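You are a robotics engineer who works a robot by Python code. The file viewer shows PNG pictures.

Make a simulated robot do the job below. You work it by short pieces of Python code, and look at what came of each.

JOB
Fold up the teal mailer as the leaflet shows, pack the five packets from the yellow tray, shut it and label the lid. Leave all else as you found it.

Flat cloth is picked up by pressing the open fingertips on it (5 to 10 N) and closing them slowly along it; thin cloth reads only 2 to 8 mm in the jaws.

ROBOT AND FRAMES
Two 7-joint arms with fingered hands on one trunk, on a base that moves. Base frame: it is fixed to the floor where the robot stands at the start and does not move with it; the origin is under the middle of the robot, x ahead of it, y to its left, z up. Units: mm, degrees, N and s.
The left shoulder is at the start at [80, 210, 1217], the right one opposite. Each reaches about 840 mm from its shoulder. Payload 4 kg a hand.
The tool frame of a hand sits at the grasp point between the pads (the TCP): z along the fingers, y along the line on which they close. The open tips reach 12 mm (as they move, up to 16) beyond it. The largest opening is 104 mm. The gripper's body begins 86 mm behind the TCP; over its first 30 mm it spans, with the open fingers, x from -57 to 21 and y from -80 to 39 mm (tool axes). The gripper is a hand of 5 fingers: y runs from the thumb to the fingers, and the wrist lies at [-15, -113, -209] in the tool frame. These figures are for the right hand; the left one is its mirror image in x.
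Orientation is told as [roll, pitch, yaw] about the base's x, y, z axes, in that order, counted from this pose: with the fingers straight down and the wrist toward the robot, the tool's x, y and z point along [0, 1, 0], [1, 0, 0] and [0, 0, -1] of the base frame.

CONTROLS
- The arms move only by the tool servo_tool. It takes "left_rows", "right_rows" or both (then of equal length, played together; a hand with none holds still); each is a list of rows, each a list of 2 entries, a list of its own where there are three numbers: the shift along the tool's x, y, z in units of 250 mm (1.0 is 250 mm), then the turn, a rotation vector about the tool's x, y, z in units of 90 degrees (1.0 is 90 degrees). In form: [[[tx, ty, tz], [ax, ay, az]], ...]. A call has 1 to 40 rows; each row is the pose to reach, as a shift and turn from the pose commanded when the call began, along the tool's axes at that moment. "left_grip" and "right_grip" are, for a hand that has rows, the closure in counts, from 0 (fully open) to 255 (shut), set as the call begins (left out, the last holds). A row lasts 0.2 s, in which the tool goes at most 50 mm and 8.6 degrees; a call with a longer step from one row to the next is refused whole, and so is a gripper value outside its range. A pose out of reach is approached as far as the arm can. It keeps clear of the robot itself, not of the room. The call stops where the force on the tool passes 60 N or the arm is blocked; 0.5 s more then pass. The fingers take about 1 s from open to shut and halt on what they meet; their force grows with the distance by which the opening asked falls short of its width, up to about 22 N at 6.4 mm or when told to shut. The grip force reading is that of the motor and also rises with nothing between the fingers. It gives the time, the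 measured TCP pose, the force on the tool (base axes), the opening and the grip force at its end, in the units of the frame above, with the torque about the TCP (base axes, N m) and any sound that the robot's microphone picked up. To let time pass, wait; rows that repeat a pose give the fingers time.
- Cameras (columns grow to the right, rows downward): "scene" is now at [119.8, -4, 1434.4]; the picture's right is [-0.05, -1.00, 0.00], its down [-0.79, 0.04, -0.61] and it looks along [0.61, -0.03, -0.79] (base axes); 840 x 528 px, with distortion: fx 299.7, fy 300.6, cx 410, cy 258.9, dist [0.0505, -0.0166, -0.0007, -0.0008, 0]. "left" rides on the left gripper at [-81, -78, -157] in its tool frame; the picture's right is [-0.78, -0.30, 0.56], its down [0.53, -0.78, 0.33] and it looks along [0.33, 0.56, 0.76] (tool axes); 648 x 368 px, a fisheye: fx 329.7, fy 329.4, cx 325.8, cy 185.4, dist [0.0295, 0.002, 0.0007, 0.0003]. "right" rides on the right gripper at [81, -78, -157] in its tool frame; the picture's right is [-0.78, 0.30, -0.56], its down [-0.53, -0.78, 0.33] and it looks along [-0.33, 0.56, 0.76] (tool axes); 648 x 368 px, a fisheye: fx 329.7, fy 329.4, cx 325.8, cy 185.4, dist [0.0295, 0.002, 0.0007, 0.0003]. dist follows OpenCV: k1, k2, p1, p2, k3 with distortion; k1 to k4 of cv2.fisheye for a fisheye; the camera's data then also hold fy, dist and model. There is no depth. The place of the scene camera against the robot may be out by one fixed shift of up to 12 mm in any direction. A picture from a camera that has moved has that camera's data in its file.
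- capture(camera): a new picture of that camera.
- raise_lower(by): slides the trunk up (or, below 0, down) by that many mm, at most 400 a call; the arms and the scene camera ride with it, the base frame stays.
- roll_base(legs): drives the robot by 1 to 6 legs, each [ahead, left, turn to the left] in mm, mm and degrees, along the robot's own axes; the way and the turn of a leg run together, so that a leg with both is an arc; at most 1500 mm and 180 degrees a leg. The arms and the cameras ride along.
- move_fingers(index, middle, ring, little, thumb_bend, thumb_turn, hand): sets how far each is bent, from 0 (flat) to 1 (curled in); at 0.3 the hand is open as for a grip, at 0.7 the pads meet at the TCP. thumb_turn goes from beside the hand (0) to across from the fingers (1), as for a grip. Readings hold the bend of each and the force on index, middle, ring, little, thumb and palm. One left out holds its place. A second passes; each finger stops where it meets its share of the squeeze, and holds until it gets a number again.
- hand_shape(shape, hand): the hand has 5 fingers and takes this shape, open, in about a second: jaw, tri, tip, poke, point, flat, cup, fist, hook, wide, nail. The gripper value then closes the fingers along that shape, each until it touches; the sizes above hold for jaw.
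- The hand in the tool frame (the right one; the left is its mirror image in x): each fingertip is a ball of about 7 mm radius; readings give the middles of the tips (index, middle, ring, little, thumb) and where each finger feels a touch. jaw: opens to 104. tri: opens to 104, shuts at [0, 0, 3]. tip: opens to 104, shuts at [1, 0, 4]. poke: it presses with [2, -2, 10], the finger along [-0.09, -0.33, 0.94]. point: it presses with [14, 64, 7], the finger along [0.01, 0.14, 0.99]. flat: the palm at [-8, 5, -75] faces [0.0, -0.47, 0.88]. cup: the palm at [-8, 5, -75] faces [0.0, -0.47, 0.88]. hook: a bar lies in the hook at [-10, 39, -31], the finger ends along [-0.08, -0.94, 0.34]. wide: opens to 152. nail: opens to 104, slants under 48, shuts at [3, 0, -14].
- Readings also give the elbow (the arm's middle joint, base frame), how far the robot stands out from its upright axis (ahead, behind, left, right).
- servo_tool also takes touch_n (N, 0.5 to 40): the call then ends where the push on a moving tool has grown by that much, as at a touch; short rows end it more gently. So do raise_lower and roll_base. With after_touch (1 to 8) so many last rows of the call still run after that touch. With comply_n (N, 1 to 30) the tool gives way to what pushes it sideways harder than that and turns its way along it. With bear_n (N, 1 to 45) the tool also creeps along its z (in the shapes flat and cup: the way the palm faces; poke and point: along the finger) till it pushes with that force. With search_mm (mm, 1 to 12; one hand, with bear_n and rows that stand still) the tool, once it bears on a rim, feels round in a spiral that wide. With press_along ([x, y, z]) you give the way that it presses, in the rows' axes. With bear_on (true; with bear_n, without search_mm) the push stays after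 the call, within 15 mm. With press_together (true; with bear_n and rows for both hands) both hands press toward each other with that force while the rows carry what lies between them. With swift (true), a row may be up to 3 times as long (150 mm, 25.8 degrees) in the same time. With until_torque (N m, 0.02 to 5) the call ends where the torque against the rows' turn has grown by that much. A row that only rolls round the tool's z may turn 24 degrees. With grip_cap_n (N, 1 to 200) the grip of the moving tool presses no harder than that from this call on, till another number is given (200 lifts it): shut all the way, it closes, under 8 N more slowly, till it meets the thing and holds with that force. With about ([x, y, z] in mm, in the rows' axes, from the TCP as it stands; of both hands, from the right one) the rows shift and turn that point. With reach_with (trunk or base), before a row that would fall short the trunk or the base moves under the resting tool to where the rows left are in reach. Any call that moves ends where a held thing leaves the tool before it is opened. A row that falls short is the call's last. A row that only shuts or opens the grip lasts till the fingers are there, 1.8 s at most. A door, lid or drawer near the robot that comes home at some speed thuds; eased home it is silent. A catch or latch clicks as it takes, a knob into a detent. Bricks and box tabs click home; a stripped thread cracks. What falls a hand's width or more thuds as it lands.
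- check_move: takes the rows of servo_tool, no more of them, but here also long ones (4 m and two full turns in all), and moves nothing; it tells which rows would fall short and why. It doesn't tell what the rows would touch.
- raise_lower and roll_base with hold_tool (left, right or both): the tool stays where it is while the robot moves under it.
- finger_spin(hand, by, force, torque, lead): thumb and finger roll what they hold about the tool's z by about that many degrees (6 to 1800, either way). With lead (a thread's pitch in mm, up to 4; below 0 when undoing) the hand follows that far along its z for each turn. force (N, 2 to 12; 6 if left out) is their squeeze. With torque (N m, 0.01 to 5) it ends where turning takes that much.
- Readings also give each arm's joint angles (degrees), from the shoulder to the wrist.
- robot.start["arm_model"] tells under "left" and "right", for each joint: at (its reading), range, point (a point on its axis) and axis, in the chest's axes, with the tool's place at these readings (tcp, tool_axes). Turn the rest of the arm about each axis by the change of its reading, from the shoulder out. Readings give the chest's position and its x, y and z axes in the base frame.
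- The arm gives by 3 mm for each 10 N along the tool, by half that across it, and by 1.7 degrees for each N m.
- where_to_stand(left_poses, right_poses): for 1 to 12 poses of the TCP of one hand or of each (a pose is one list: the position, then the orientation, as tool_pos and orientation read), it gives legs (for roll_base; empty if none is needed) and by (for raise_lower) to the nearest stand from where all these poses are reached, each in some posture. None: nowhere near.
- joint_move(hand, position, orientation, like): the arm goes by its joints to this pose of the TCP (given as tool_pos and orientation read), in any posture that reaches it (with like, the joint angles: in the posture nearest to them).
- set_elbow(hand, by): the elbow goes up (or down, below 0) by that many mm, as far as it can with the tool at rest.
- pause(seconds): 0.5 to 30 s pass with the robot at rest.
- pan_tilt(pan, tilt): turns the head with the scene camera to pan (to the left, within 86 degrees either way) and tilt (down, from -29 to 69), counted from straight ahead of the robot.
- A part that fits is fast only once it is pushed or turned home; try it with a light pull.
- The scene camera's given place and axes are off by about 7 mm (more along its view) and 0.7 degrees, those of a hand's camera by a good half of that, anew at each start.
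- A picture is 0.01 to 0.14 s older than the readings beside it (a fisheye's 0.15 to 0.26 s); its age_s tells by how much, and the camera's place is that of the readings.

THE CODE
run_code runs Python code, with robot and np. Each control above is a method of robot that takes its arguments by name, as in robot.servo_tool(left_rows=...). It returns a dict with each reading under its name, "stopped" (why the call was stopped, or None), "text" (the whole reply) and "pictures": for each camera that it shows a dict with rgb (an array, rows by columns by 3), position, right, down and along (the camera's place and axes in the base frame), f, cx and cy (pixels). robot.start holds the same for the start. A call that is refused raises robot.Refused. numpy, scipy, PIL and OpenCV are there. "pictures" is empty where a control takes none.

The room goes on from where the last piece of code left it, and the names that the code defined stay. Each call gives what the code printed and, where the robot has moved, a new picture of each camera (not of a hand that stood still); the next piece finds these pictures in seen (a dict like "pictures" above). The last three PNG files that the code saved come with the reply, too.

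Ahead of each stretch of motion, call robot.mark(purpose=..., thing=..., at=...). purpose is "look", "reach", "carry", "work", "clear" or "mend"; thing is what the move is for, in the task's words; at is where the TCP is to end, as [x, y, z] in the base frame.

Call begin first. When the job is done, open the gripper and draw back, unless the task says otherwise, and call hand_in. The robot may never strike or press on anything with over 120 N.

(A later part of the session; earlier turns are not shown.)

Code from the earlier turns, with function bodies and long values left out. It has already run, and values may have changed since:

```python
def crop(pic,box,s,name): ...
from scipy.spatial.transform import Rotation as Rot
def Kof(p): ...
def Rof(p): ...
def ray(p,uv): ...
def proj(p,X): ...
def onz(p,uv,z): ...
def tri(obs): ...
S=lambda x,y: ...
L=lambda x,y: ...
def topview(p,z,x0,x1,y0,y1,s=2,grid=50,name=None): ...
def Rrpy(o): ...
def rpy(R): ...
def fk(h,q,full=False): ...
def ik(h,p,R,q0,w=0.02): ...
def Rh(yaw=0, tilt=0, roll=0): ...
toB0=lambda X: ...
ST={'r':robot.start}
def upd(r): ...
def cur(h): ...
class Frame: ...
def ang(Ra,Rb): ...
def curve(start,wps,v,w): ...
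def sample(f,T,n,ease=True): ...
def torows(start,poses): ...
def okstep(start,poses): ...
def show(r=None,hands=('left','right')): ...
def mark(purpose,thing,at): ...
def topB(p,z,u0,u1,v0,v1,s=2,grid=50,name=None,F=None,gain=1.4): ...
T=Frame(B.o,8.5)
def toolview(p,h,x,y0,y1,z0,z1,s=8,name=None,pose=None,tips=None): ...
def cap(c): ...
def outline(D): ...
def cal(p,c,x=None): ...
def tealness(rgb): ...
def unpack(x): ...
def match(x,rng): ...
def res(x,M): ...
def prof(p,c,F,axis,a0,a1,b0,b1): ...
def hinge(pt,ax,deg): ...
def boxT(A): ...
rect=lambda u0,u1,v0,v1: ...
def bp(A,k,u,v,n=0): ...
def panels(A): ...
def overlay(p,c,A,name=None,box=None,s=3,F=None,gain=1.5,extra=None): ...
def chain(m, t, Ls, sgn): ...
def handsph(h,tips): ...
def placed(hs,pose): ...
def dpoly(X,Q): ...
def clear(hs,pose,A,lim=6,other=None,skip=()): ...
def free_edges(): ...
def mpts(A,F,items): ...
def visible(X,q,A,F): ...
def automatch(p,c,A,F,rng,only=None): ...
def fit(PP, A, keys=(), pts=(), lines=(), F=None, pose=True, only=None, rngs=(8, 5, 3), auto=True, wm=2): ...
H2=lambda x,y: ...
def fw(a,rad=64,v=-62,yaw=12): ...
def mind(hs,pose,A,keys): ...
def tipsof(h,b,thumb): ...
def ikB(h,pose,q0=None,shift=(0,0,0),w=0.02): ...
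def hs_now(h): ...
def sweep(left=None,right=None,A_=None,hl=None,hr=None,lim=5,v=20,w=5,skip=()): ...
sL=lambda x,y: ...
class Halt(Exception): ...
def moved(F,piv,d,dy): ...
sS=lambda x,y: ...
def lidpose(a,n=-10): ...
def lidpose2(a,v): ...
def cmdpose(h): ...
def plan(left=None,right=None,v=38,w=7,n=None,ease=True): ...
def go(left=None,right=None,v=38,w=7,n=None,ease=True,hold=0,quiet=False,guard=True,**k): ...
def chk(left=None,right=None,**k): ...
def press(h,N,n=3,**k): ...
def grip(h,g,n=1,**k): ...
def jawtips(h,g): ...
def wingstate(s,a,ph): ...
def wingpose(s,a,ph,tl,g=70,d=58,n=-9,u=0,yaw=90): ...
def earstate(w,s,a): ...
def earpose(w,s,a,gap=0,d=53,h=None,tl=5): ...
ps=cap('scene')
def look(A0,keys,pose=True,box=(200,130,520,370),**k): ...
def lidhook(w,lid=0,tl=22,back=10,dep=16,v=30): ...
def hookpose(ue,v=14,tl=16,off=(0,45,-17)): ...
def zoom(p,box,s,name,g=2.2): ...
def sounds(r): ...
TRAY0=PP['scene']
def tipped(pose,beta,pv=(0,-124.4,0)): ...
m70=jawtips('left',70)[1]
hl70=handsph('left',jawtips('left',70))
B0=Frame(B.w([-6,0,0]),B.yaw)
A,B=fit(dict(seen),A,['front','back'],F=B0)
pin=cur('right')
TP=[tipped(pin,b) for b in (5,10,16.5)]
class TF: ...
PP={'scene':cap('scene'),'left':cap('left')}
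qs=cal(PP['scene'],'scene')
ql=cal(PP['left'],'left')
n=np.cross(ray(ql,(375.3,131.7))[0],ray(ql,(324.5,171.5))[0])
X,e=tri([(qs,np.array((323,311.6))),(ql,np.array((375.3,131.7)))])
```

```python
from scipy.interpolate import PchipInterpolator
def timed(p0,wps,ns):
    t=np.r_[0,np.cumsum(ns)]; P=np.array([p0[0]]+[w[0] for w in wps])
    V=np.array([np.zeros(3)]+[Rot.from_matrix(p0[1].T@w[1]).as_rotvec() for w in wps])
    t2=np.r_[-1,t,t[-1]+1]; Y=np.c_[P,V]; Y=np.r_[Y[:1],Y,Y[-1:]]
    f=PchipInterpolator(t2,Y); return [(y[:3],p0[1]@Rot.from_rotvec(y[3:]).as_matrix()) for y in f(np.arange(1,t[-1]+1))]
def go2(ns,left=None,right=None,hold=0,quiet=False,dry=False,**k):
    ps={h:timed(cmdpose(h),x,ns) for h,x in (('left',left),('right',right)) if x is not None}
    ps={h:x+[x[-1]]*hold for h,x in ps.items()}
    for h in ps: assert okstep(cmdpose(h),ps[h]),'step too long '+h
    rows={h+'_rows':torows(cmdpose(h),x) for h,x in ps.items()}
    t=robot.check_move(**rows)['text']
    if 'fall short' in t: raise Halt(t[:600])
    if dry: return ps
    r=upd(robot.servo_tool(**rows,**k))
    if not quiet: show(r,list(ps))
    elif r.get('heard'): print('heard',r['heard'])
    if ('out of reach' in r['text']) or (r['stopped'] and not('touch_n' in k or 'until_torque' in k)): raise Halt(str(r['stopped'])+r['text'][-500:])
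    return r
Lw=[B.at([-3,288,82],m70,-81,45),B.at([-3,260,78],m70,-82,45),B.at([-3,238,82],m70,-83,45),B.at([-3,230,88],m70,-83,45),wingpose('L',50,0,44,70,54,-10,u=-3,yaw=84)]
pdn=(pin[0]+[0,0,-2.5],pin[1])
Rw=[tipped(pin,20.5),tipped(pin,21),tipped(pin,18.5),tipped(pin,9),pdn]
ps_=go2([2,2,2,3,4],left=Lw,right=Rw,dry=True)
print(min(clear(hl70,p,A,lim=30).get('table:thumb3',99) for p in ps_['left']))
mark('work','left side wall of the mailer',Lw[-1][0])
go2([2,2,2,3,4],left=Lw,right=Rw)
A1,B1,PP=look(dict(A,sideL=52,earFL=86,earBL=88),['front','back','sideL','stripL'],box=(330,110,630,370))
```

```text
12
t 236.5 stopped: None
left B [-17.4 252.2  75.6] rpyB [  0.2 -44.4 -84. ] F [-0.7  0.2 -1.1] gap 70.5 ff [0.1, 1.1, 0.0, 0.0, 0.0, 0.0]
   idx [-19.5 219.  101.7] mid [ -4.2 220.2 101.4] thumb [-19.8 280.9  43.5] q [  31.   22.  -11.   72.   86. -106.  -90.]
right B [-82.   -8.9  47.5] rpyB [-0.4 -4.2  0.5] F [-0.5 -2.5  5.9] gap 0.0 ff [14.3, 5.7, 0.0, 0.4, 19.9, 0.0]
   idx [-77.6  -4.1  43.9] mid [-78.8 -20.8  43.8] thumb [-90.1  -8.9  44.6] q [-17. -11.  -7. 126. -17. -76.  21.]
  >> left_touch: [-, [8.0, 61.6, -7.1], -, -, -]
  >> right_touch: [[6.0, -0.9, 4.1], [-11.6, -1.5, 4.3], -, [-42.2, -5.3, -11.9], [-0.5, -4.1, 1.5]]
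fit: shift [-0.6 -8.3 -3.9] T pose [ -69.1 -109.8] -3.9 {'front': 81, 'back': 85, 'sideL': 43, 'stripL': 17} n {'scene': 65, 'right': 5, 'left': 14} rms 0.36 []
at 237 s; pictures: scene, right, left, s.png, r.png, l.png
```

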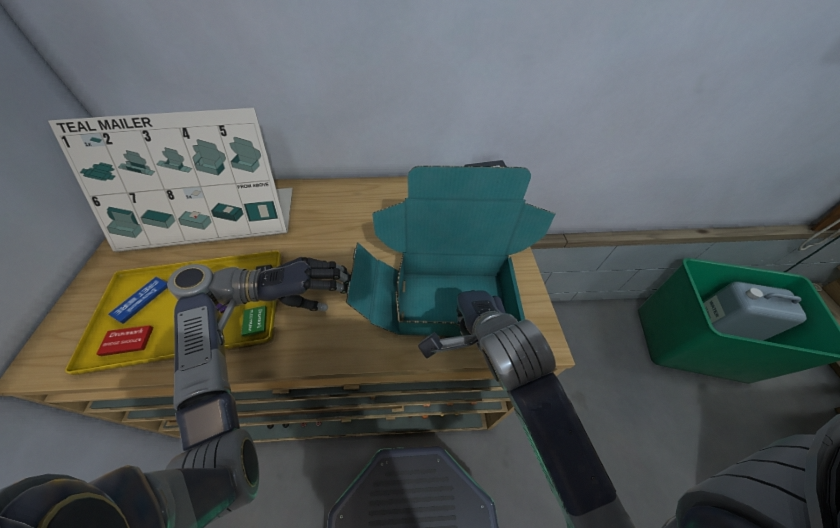

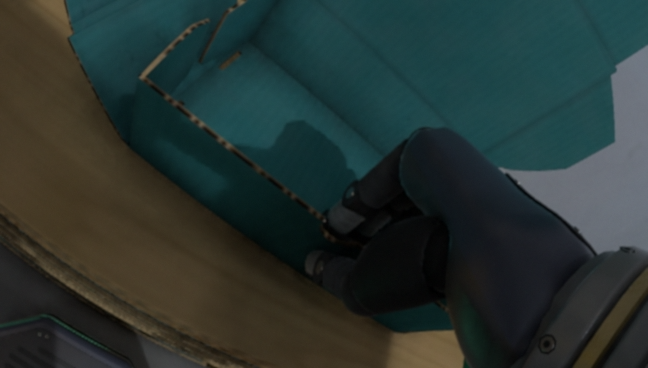

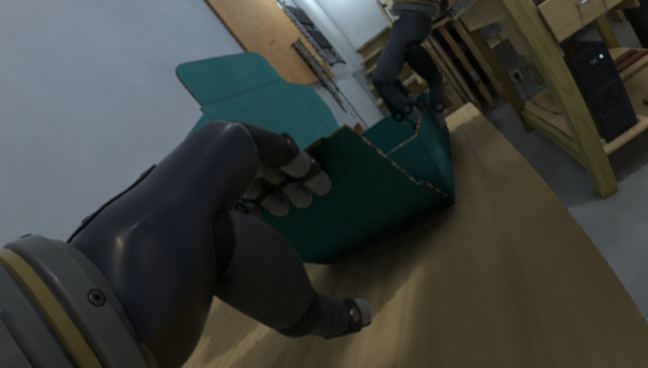

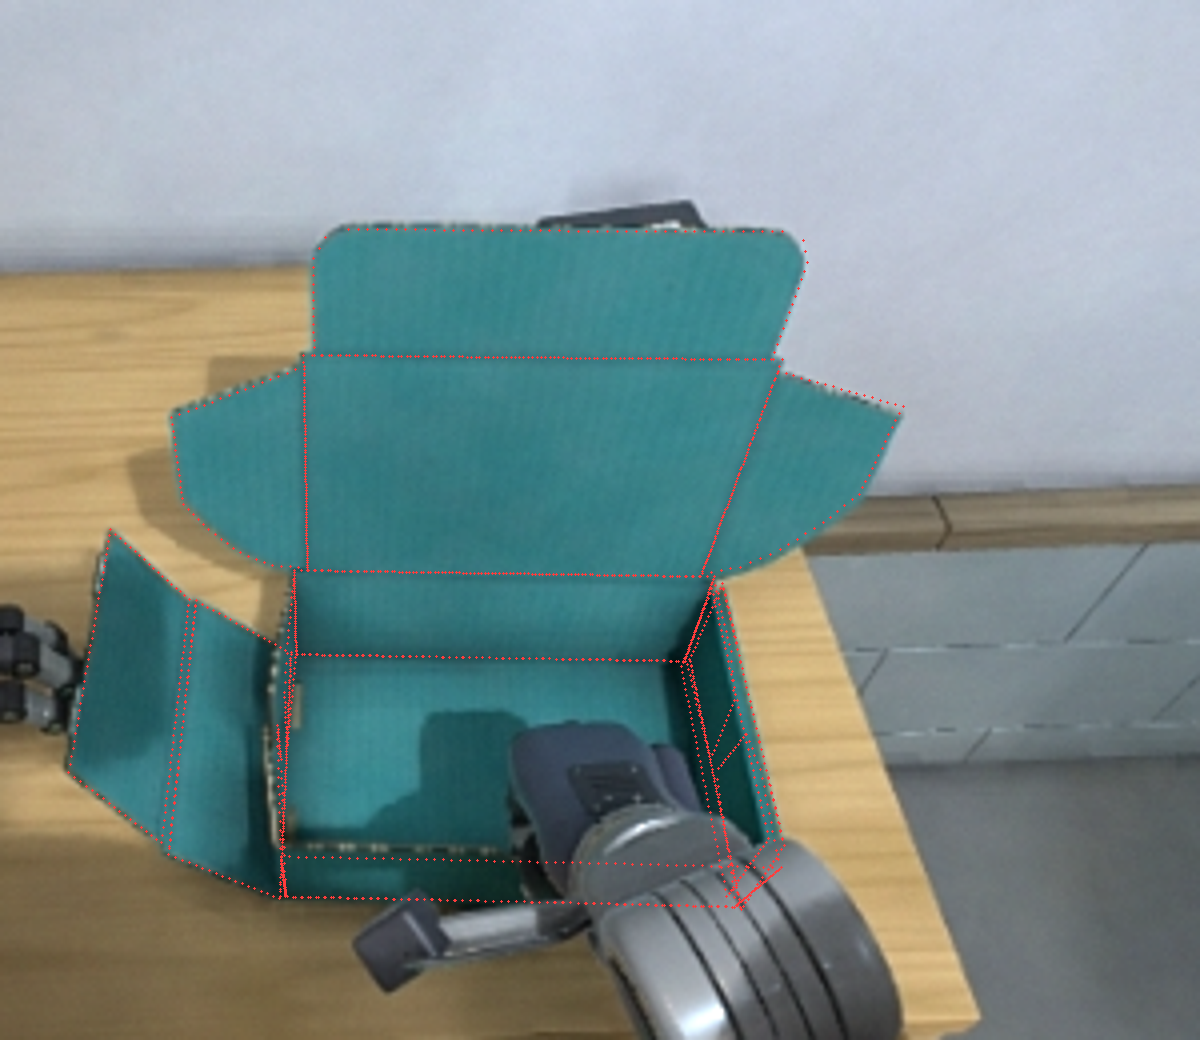

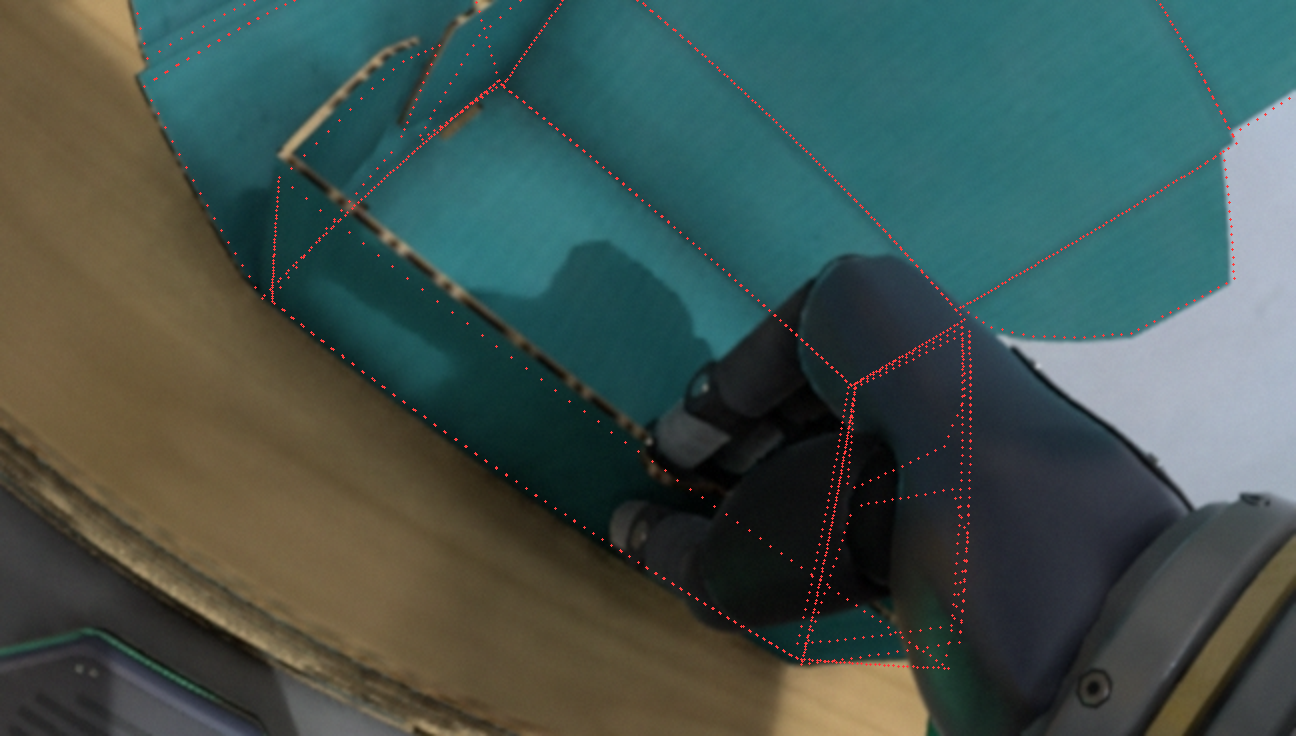

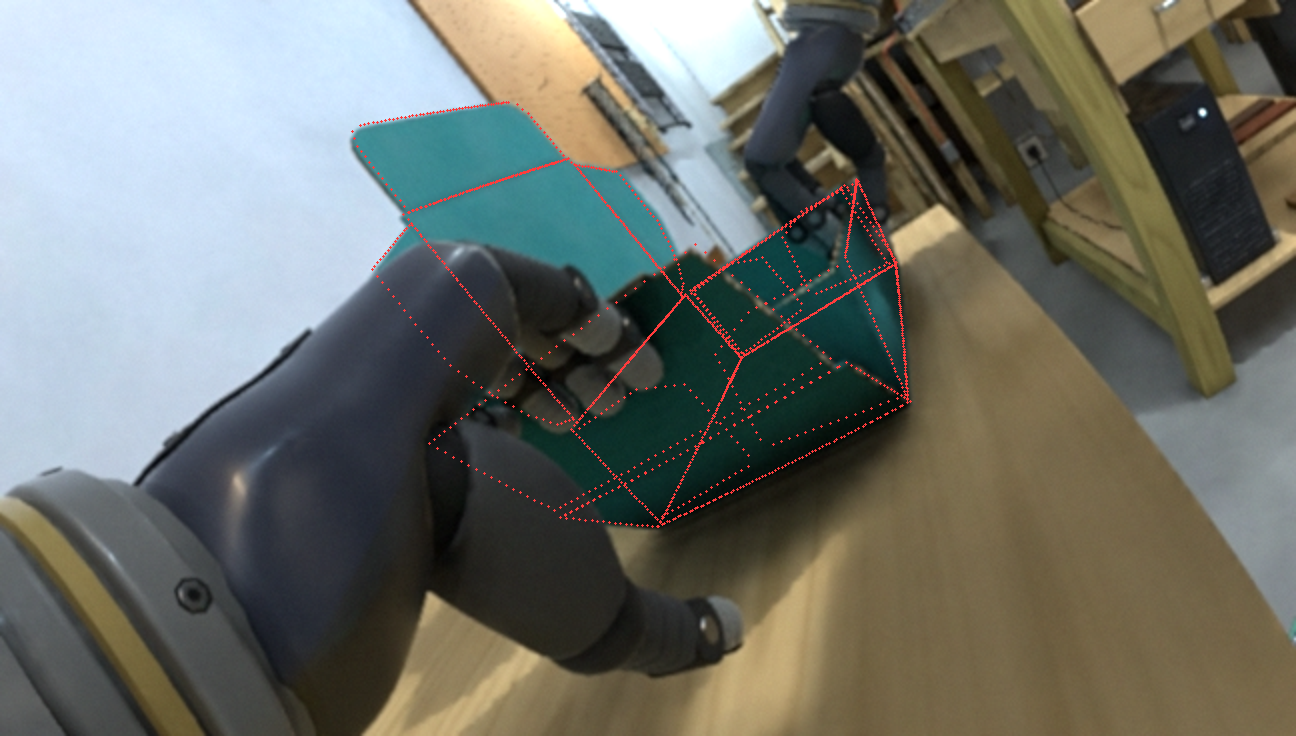

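```python
A,B=dict(A1,front=85),B1
mark('work','front wall of the mailer',cur('right')[0])
r=press('right',16,n=2,bear_on=True)
ks=[(68,0,42,53,-9,87),(88,0,40,52,-9,90),(90,20,41,52,-9,90),(90,45,42,51,-9,90),(90,70,40,51,-9,90)]
W=[wingpose('L',a,ph,tl,71,d,n,u=-3,yaw=y) for a,ph,tl,d,n,y in ks]
print([clear(hl70,p,A,lim=-99,other=(hs_now('right'),cur('right'))) for p in W[-2:]])
mark('work','left side wall of the mailer',W[-1][0])
go(left=W,v=11,w=3); show(hands=['right'])
A1,B1,PP=look(dict(A,sideL=90,stripL=32,innerL=32,earFL=90,earBL=90),['front','back','innerL'],box=(330,110,630,370))
```

```text
t 237.2 stopped: None
right B [-80.9  -5.7  46.4] rpyB [-0.4 -4.4  4.6] F [-2.3 -3.9 15.8] gap 0.0 ff [14.7, 6.0, 0.1, 0.4, 22.2, 0.1]
   idx [-77.8  -1.   42. ] mid [-76.8 -18.1  42.6] thumb [-88.9  -6.3  43.5] q [-16. -12.  -7. 125. -17. -75.  21.]
  >> left_touch: [-, [10.0, 60.7, -6.4], -, -, -]
  >> right_touch: [[5.5, -0.9, 4.2], [-11.8, -1.8, 4.6], -, [-41.7, -5.2, -12.1], [-0.2, -3.9, 2.2]]
[{'other:index3-palm': 75}, {'other:index3-palm': 59}]
t 240.8 stopped: None
left B [-12.9 110.8  86.2] rpyB [  0.  -40.  -89.9] F [-0.2  2.4  1.1] gap 71.4 ff [0.0, 1.9, 0.0, 0.0, 0.0, 0.0]
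   idx [-18.4  76.  109.7] mid [ -1.4  75.7 110.5] thumb [-12.4 141.9  56.4] q [ 13.  26. -19.  72.  86. -90. -83.]
  >> left_touch: [-, [8.3, 42.0, 11.6], -, -, -]
  >> right_touch: [[5.9, -1.4, 3.5], [-10.5, -1.5, 4.5], -, -, [0.7, -4.3, 1.5]]
t 240.8 stopped: None
right B [-80.9  -5.6  46.3] rpyB [-0.4 -4.4  4.5] F [-1.9 -2.8 14.5] gap 0.0 ff [14.9, 6.1, 0.0, 0.1, 22.0, 0.0]
   idx [-77.8  -0.9  41.9] mid [-76.9 -18.   42.5] thumb [-88.9  -6.1  43.4] q [-16. -11.  -7. 125. -17. -75.  21.]
  >> left_touch: [-, [8.3, 42.0, 11.6], -, -, -]
  >> right_touch: [[5.9, -1.4, 3.5], [-10.5, -1.5, 4.5], -, -, [0.7, -4.3, 1.5]]
fit: shift [-0.7  0.1  0.1] T pose [ -69.8 -109.7] -3.8 {'front': 83, 'back': 85, 'innerL': 32} n {'scene': 47, 'right': 7, 'left': 11} rms 0.39 []
at 241 s; pictures: scene, left, s.png, r.png, l.png
```

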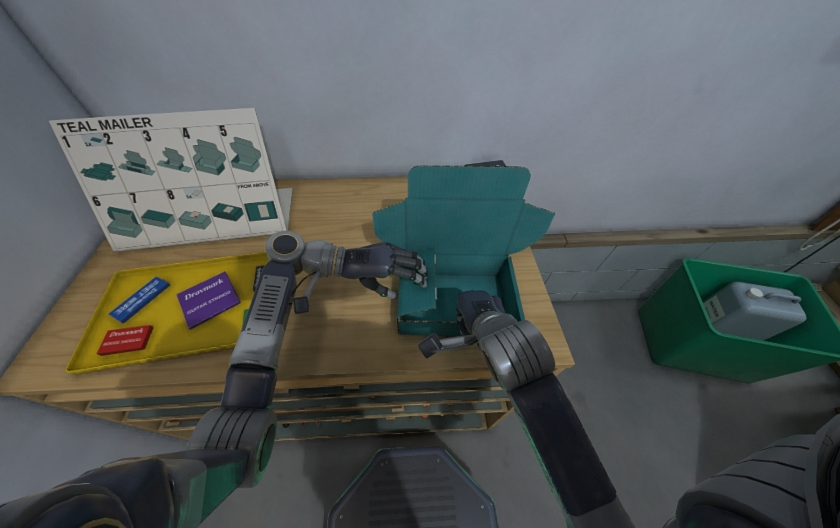

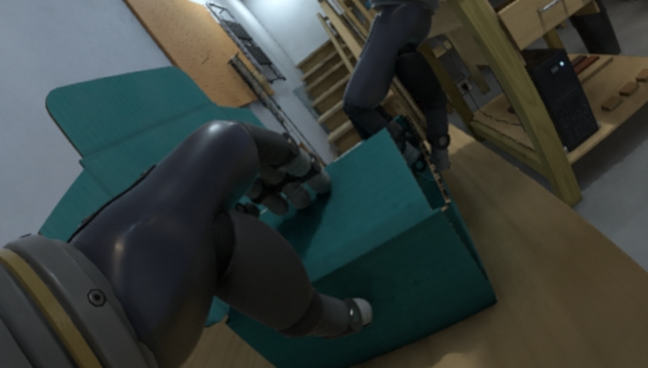

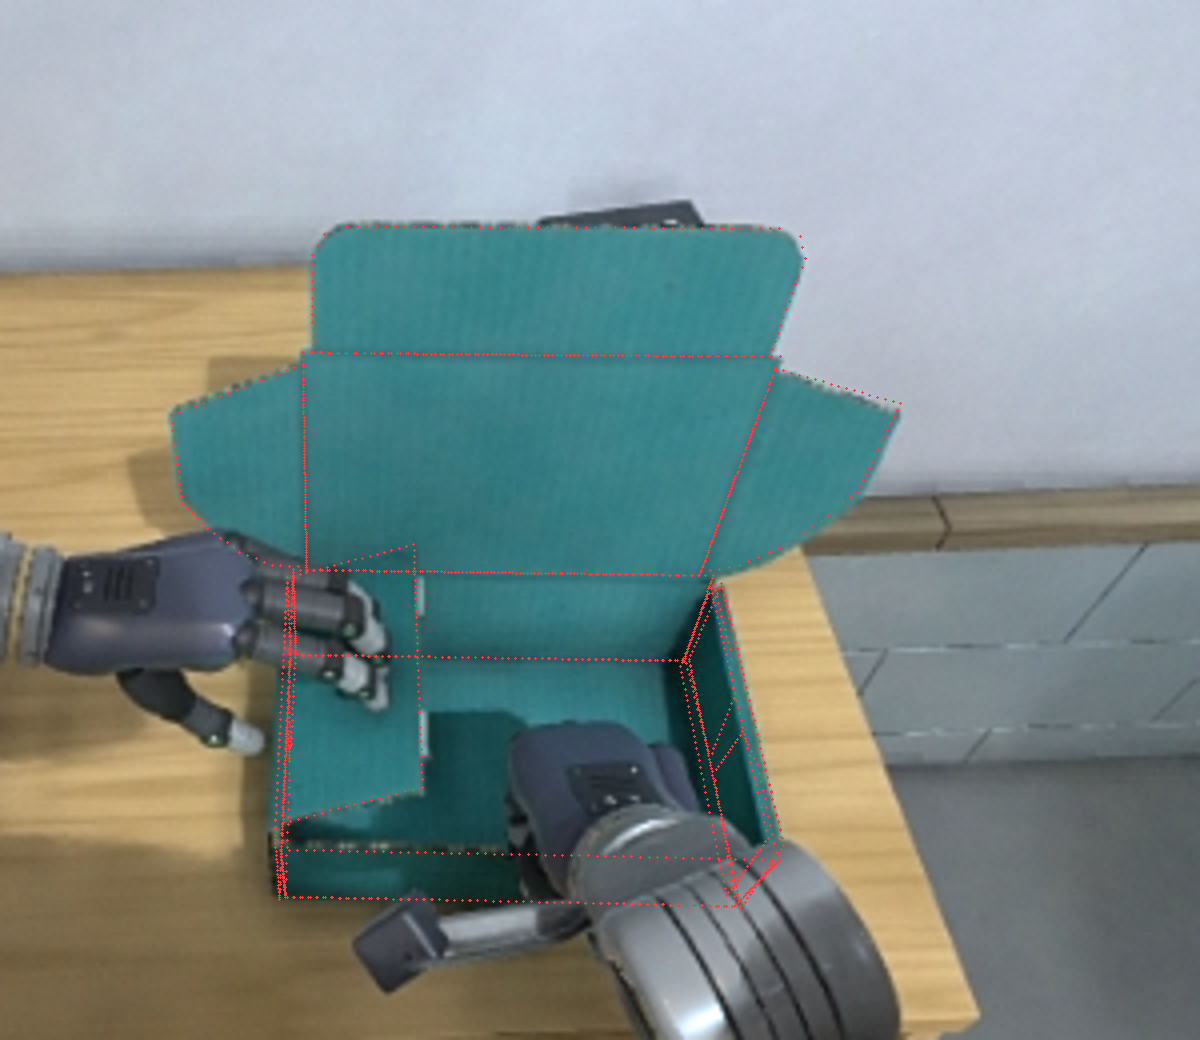

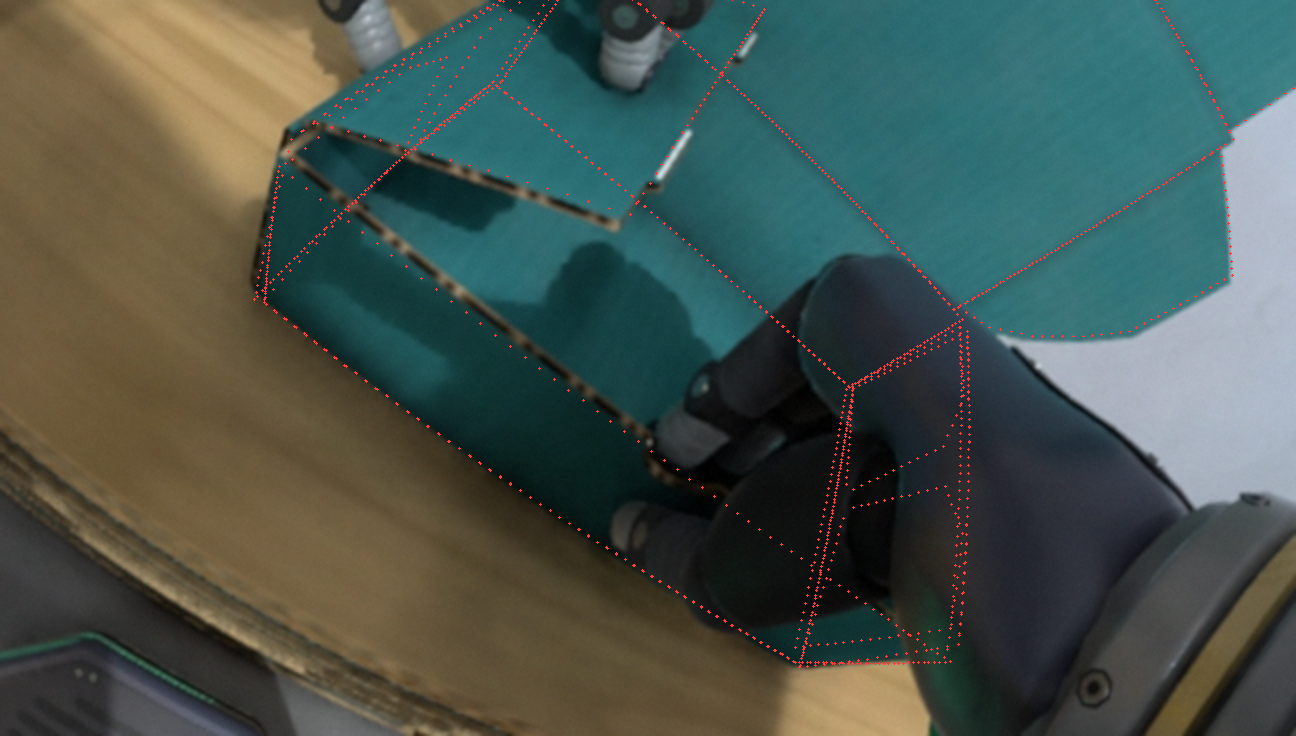

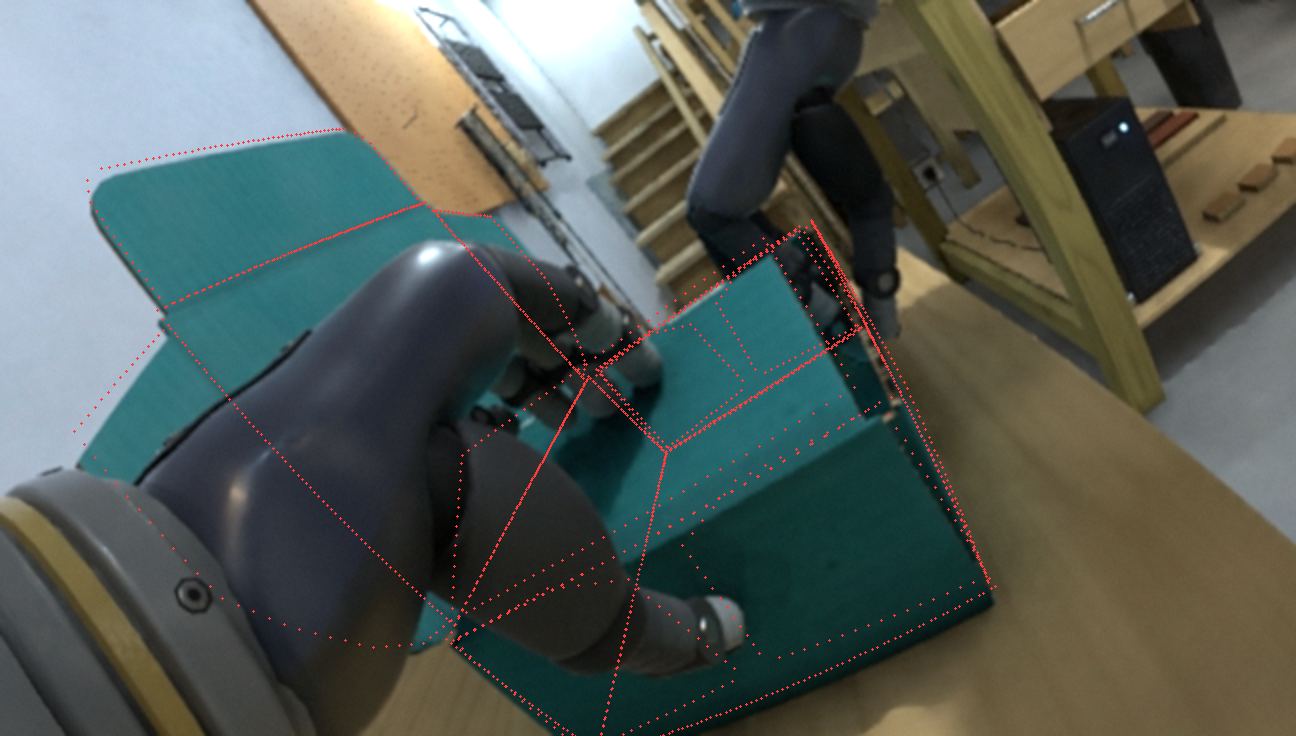

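```python
A=A1; B=Frame(B1.w([0,2.5,0]),B1.yaw)
W=[wingpose('L',90,ph,tl,58,d,-9,u=-2,yaw=90) for ph,tl,d in [(92,33,46),(110,27,49),(127,19,53)]]
W2=[wingpose('L',90,148,3,38,60,-9,u=-2,yaw=90),B.pose([-12,112,23],-90,-11)]
print([np.round(B.l(p)) for p,R in W+W2])
for p in W2: print(clear(handsph('left',jawtips('left',38)),p,dict(A,stripL=90,innerL=68),other=(hs_now('right'),cur('right'))))
chk(left=W+W2)
mark('work','left inner wall of the mailer',W2[-1][0])
go(left=W,v=8,w=3.5,left_grip=113,grip_cap_n=200)
assert max(ST['r']['left_finger forces'])<7
go(left=W2,v=8,w=5,left_grip=162)
A1,B1,PP=look(dict(A,stripL=90,innerL=70),['front','back'],box=(330,110,630,370))
```

```text
[array([-13., 107.,  74.]), array([-13., 105.,  61.]), array([-13., 107.,  49.]), array([-13., 105.,  36.]), array([-12., 112.,  23.])]
{'earFL:thumb3': 3, 'sideL:thumb2': 4, 'sideL:thumb3': 0, 'other:index1-index1': 53}
{'base:index3': 3, 'base:middle3': 3, 'earFL:thumb1': 6, 'sideL:thumb2': 2, 'sideL:thumb1': -1, 'stripL:thumb2': 2, 'stripL:thumb1': -1, 'innerL:index3': -5, 'innerL:middle3': -4, 'innerL:thumb1': 5, 'innerL:ring3': -1, 'table:index3': 6, 'table:middle3': 6, 'other:palm-index1': 55}
8 rows: every row is in reach
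t 242.7 stopped: None
left B [-13.1 107.8  48.1] rpyB [ -0.  -18.9 -90. ] F [-0.6 -0.5  2.8] gap 59.6 ff [0.6, 2.0, 0.1, 0.0, 0.1, 0.1]
   idx [-18.5  70.9  56.3] mid [-2.3 71.6 55.8] thumb [-13.2 141.7  32.9] q [ 11.  29. -26.  77.  67. -88. -73.]
  >> left_touch: [[-5.4, 33.1, 8.3], [12.5, 33.5, 9.1], -, -, -]
  >> right_touch: [[6.2, -0.7, 3.9], [-10.6, -2.8, 3.8], -, -, [-1.1, -3.7, 2.2]]
t 244.4 stopped: None
left B [-12.1 112.5  22.4] rpyB [ -0.3  11.3 -90. ] F [-0.1  0.9  2. ] gap 33.7 ff [1.9, 0.7, 0.0, 0.1, 3.4, 0.0]
   idx [-18.9  90.4  14.7] mid [-1.4 89.3 14.3] thumb [-12.2 132.   24.3] q [  3.  37. -37.  77.  44. -93. -56.]
  >> left_touch: [[-5.8, 18.3, 6.7], [10.9, 19.1, 7.4], -, -, [-0.2, -14.2, 1.4]]
  >> right_touch: [[5.2, -1.5, 4.0], [-11.0, -1.9, 4.5], -, -, [-1.2, -4.1, 1.9]]
fit: shift [-0.1 -2.3 -0.5] T pose [ -69.9 -109.4] -4.3 {'front': 81, 'back': 84} n {'scene': 38, 'right': 5, 'left': 0} rms 0.13 []
at 244 s; pictures: scene, left, s.png, r.png, l.png
```

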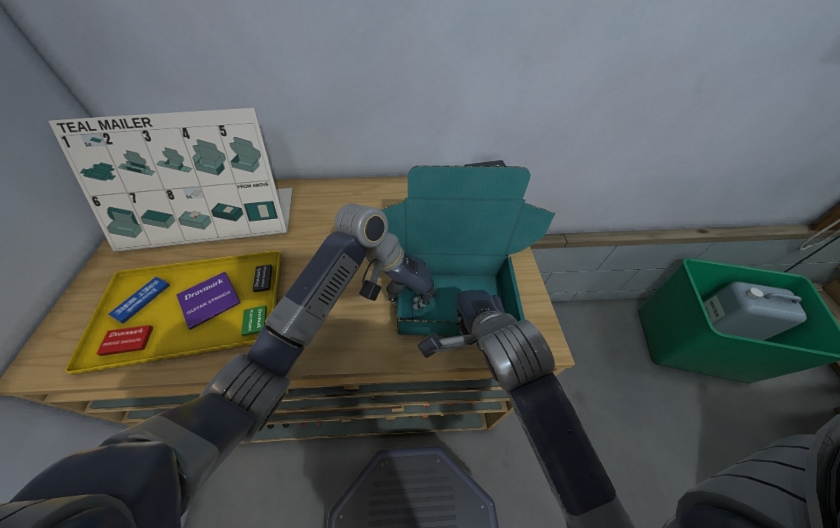

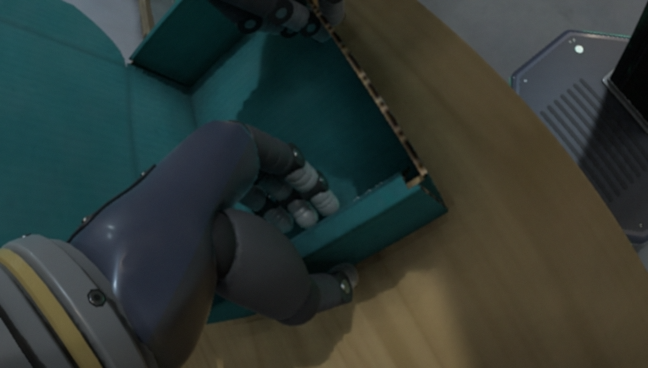

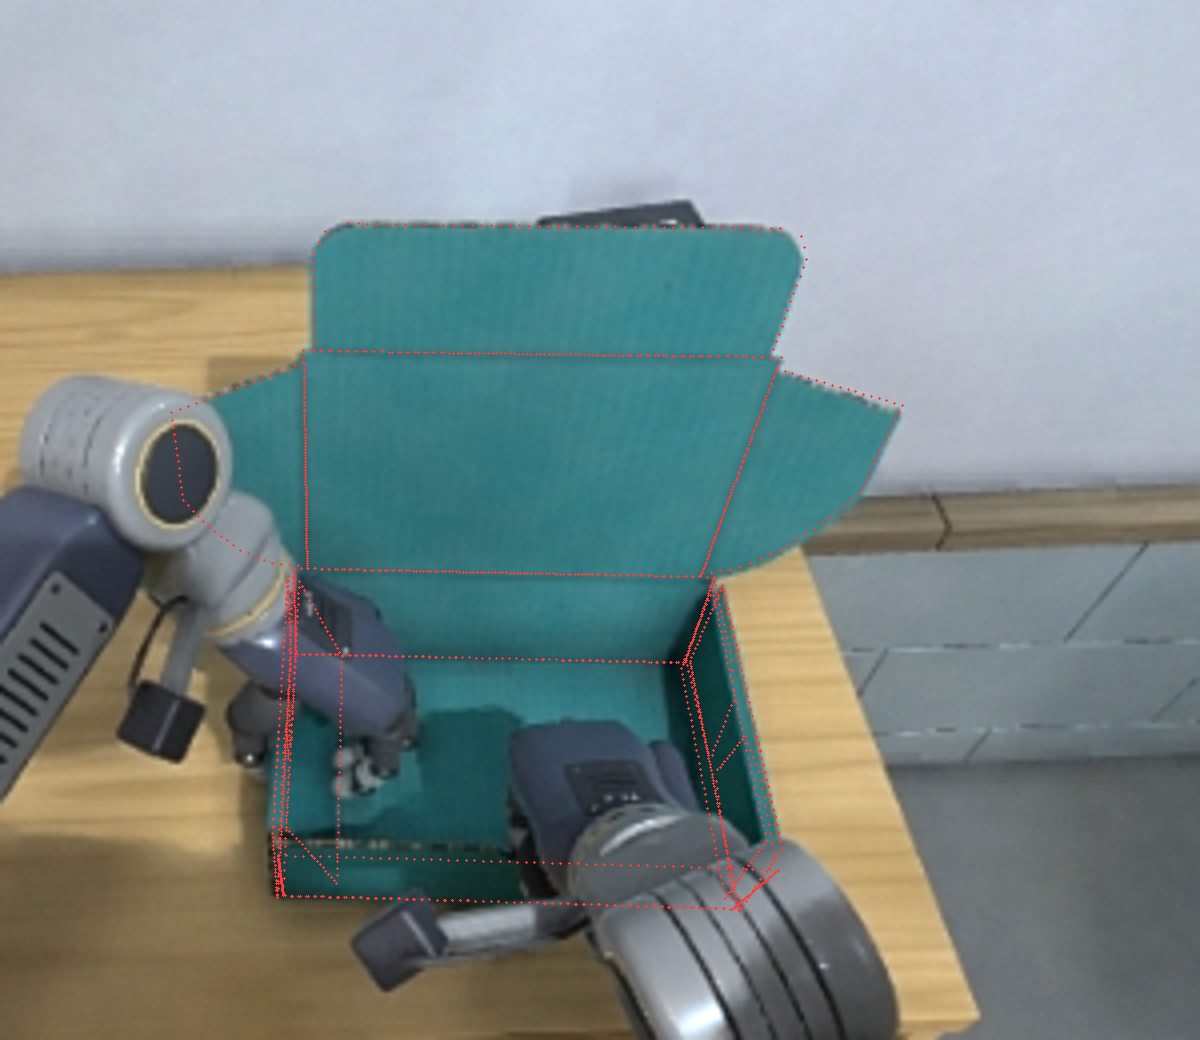

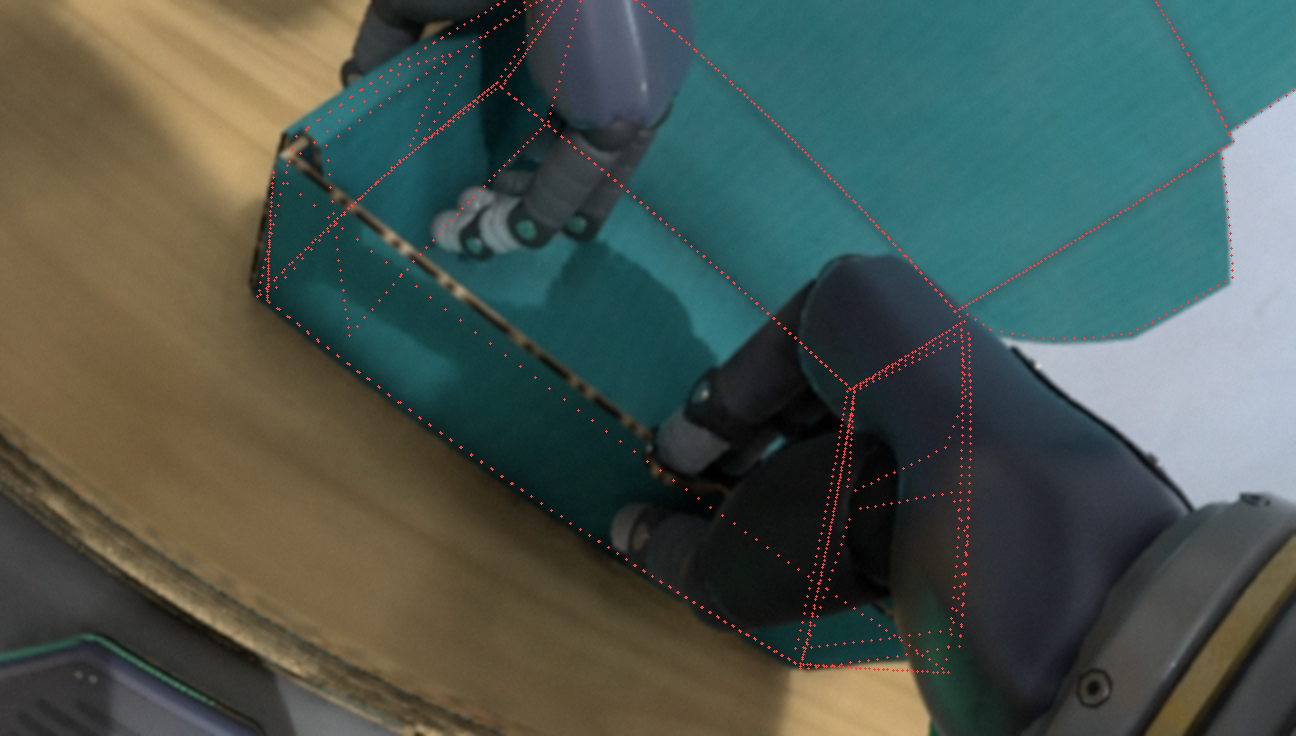

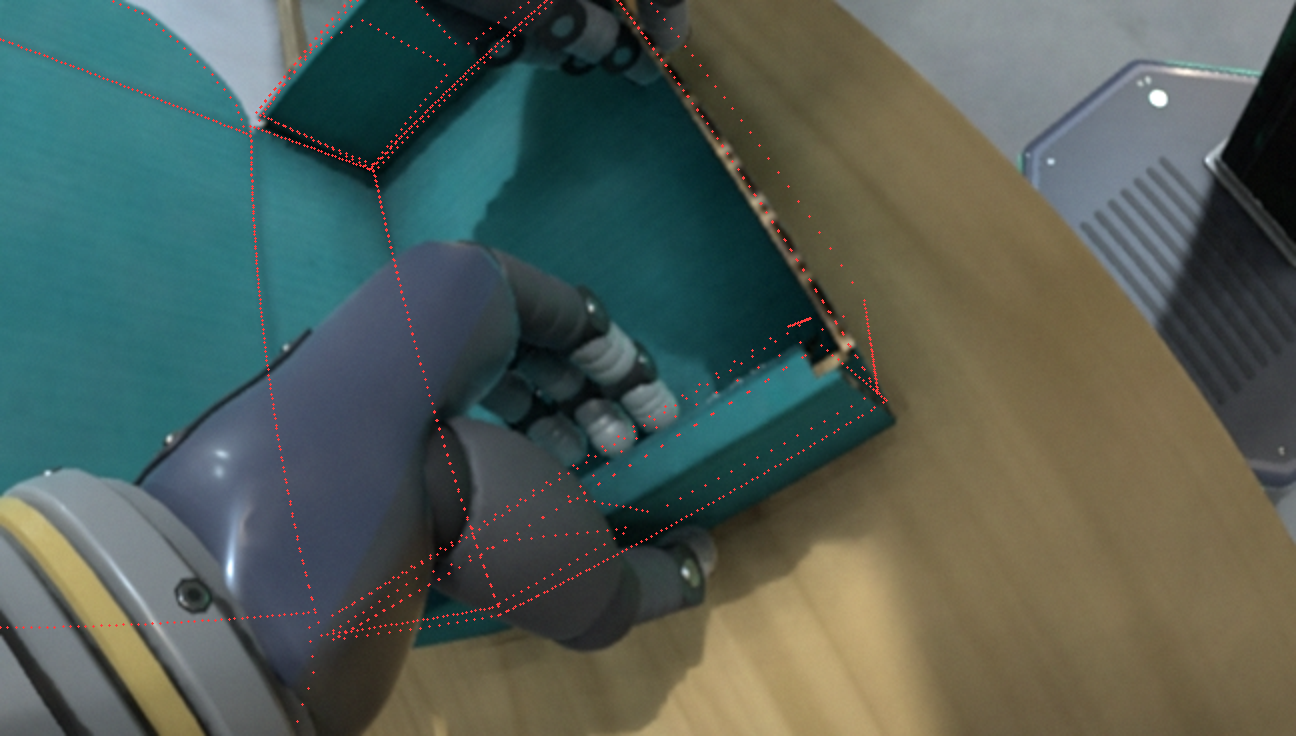

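```python
p1=B.pose([-12,115,23],-90,-11); p2=B.pose([-12,122,21.5],-90,-5)
mark('work','left inner wall of the mailer',p2[0])
r=go(left=[p1,p2],n=5,left_grip=255,hold=3); sounds(r); print(r['left_touch'])
```

```text
t 246.5 stopped: None
left B [-11.1 122.7  21.8] rpyB [  0.3   4.9 -90.1] F [1.6 4.7 2.6] gap 16.9 ff [6.6, 3.9, 0.0, 0.0, 15.1, 0.0]
   idx [-17.4 110.8  19.2] mid [ -1.2 110.9  18.8] thumb [-12.3 130.8  22.8] q [  7.  34. -35.  78.  48. -92. -62.]
  >> left_touch: [[-5.9, 6.3, 2.3], [11.0, 6.4, 3.2], -, -, [0.0, -1.8, 0.1]]
  >> right_touch: [[4.6, -1.3, 4.0], [-11.3, -2.1, 4.2], -, -, [-0.7, -4.6, 2.0]]
SOUND: [] {}
[[-5.9, 6.3, 2.3], [11.0, 6.4, 3.2], None, None, [0.0, -1.8, 0.1]]
at 246 s; pictures: scene, left
```

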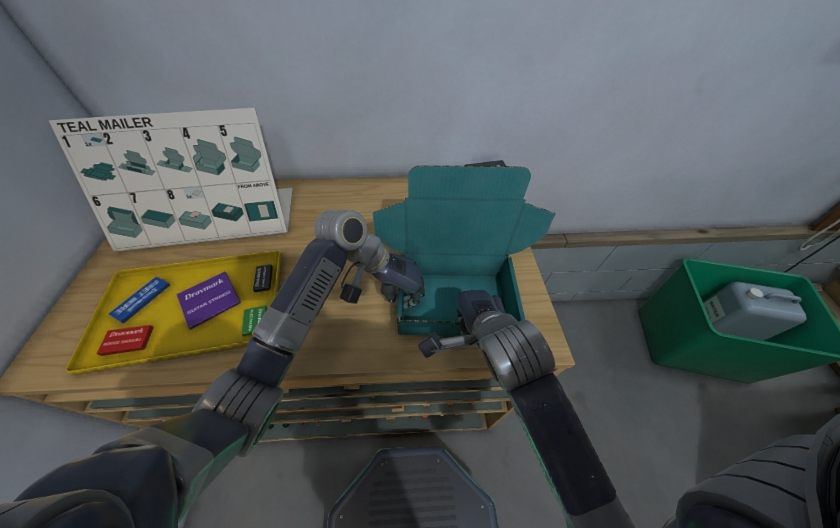

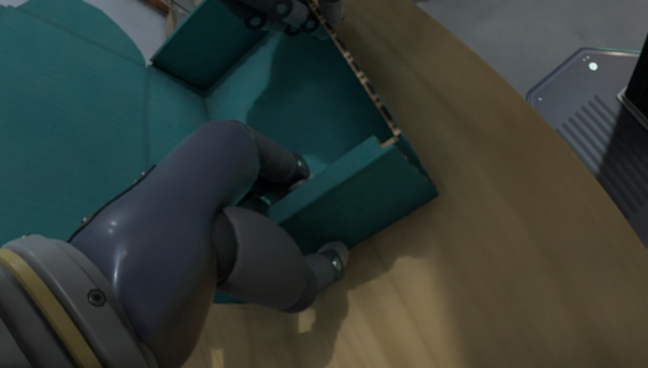

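```python
up=B.pose([-11,121,100],-90,0); on=B.pose([-8,119.5,93],-90,0)
mark('reach','top of the left inner wall',on[0])
r=go(left=[B.pose([-11,121.5,26],-90,-3),B.pose([-11,121,62],-90,-1),up],n=6,left_grip=175,quiet=True); sounds(r)
r=go(left=[up,on],n=3,left_grip=255,quiet=True); sounds(r)
mark('work','top of the left inner wall',B.w([-8,119.5,87]))
r=press('left',28,n=5); sounds(r)
```

```text
SOUND: [] {}
SOUND: [] {}
t 251.5 stopped: None
left B [ -7.5 117.4  84. ] rpyB [  1.   -0.4 -90.1] F [-2.  -0.7 25.3] gap 0.0 ff [6.5, 10.8, 3.0, 0.1, 17.9, 0.0]
   idx [-13.3 115.3  79.7] mid [  3.7 115.5  83.5] thumb [ -7.2 125.9  80.2] q [  8.  39. -32.  82.  55. -96. -58.]
  >> left_touch: [[-4.8, -2.7, 6.3], [8.6, -0.9, 7.9], [24.6, -1.0, 7.9], -, [1.8, -8.0, 8.3]]
  >> right_touch: [[6.7, 0.2, 3.5], [-11.6, -2.6, 3.8], [-27.6, -2.1, -0.5], [-42.7, -4.9, -12.1], [0.5, -3.6, 2.0]]
  >> heard: click, click
SOUND: ['heard: click, click'] {'heard': 'click, click'}
at 251 s; pictures: scene, left
```

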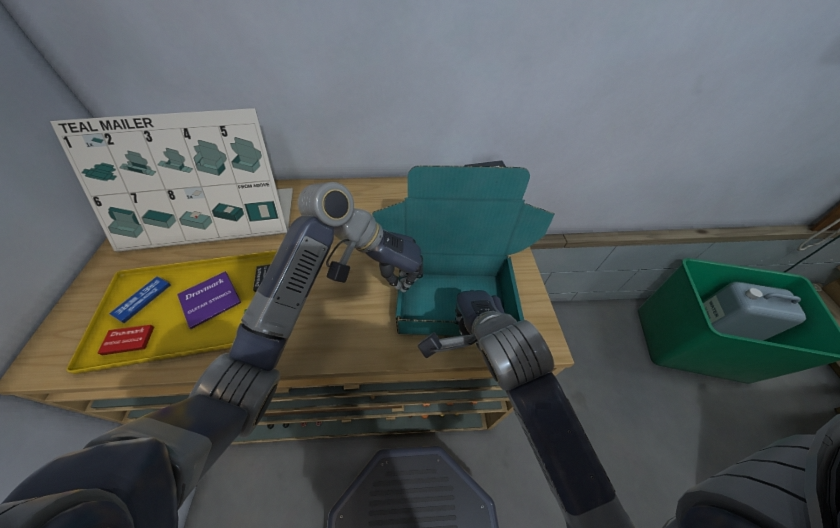

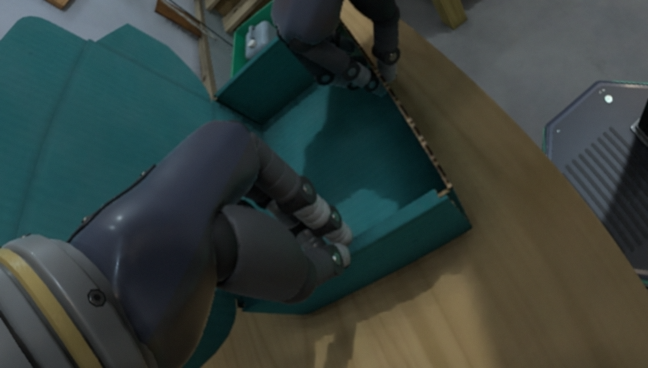

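```python
A=dict(A,sideL=90,stripL=90,innerL=90,earFL=90,earBL=90,front=85,back=85)
qT=cal(TRAY0,'scene')
topB(qT,10,-210,120,270,780,s=2.6,name='t.png',F=T,gain=1.5)
zoom(PP['scene'],(60,240,300,385),6,'s.png',g=1.8)
print(T.l(qT['position']),T.l(cal(ps,'scene')['position']))
topB(cal(ps,'scene'),10,-210,120,270,780,s=2.6,name='t2.png',F=T,gain=1.5)
```

```text
[-408.3    7.1  612.1] [-404.6 -215.9  612.6]
at 251 s; pictures: t.png, s.png, t2.png
```

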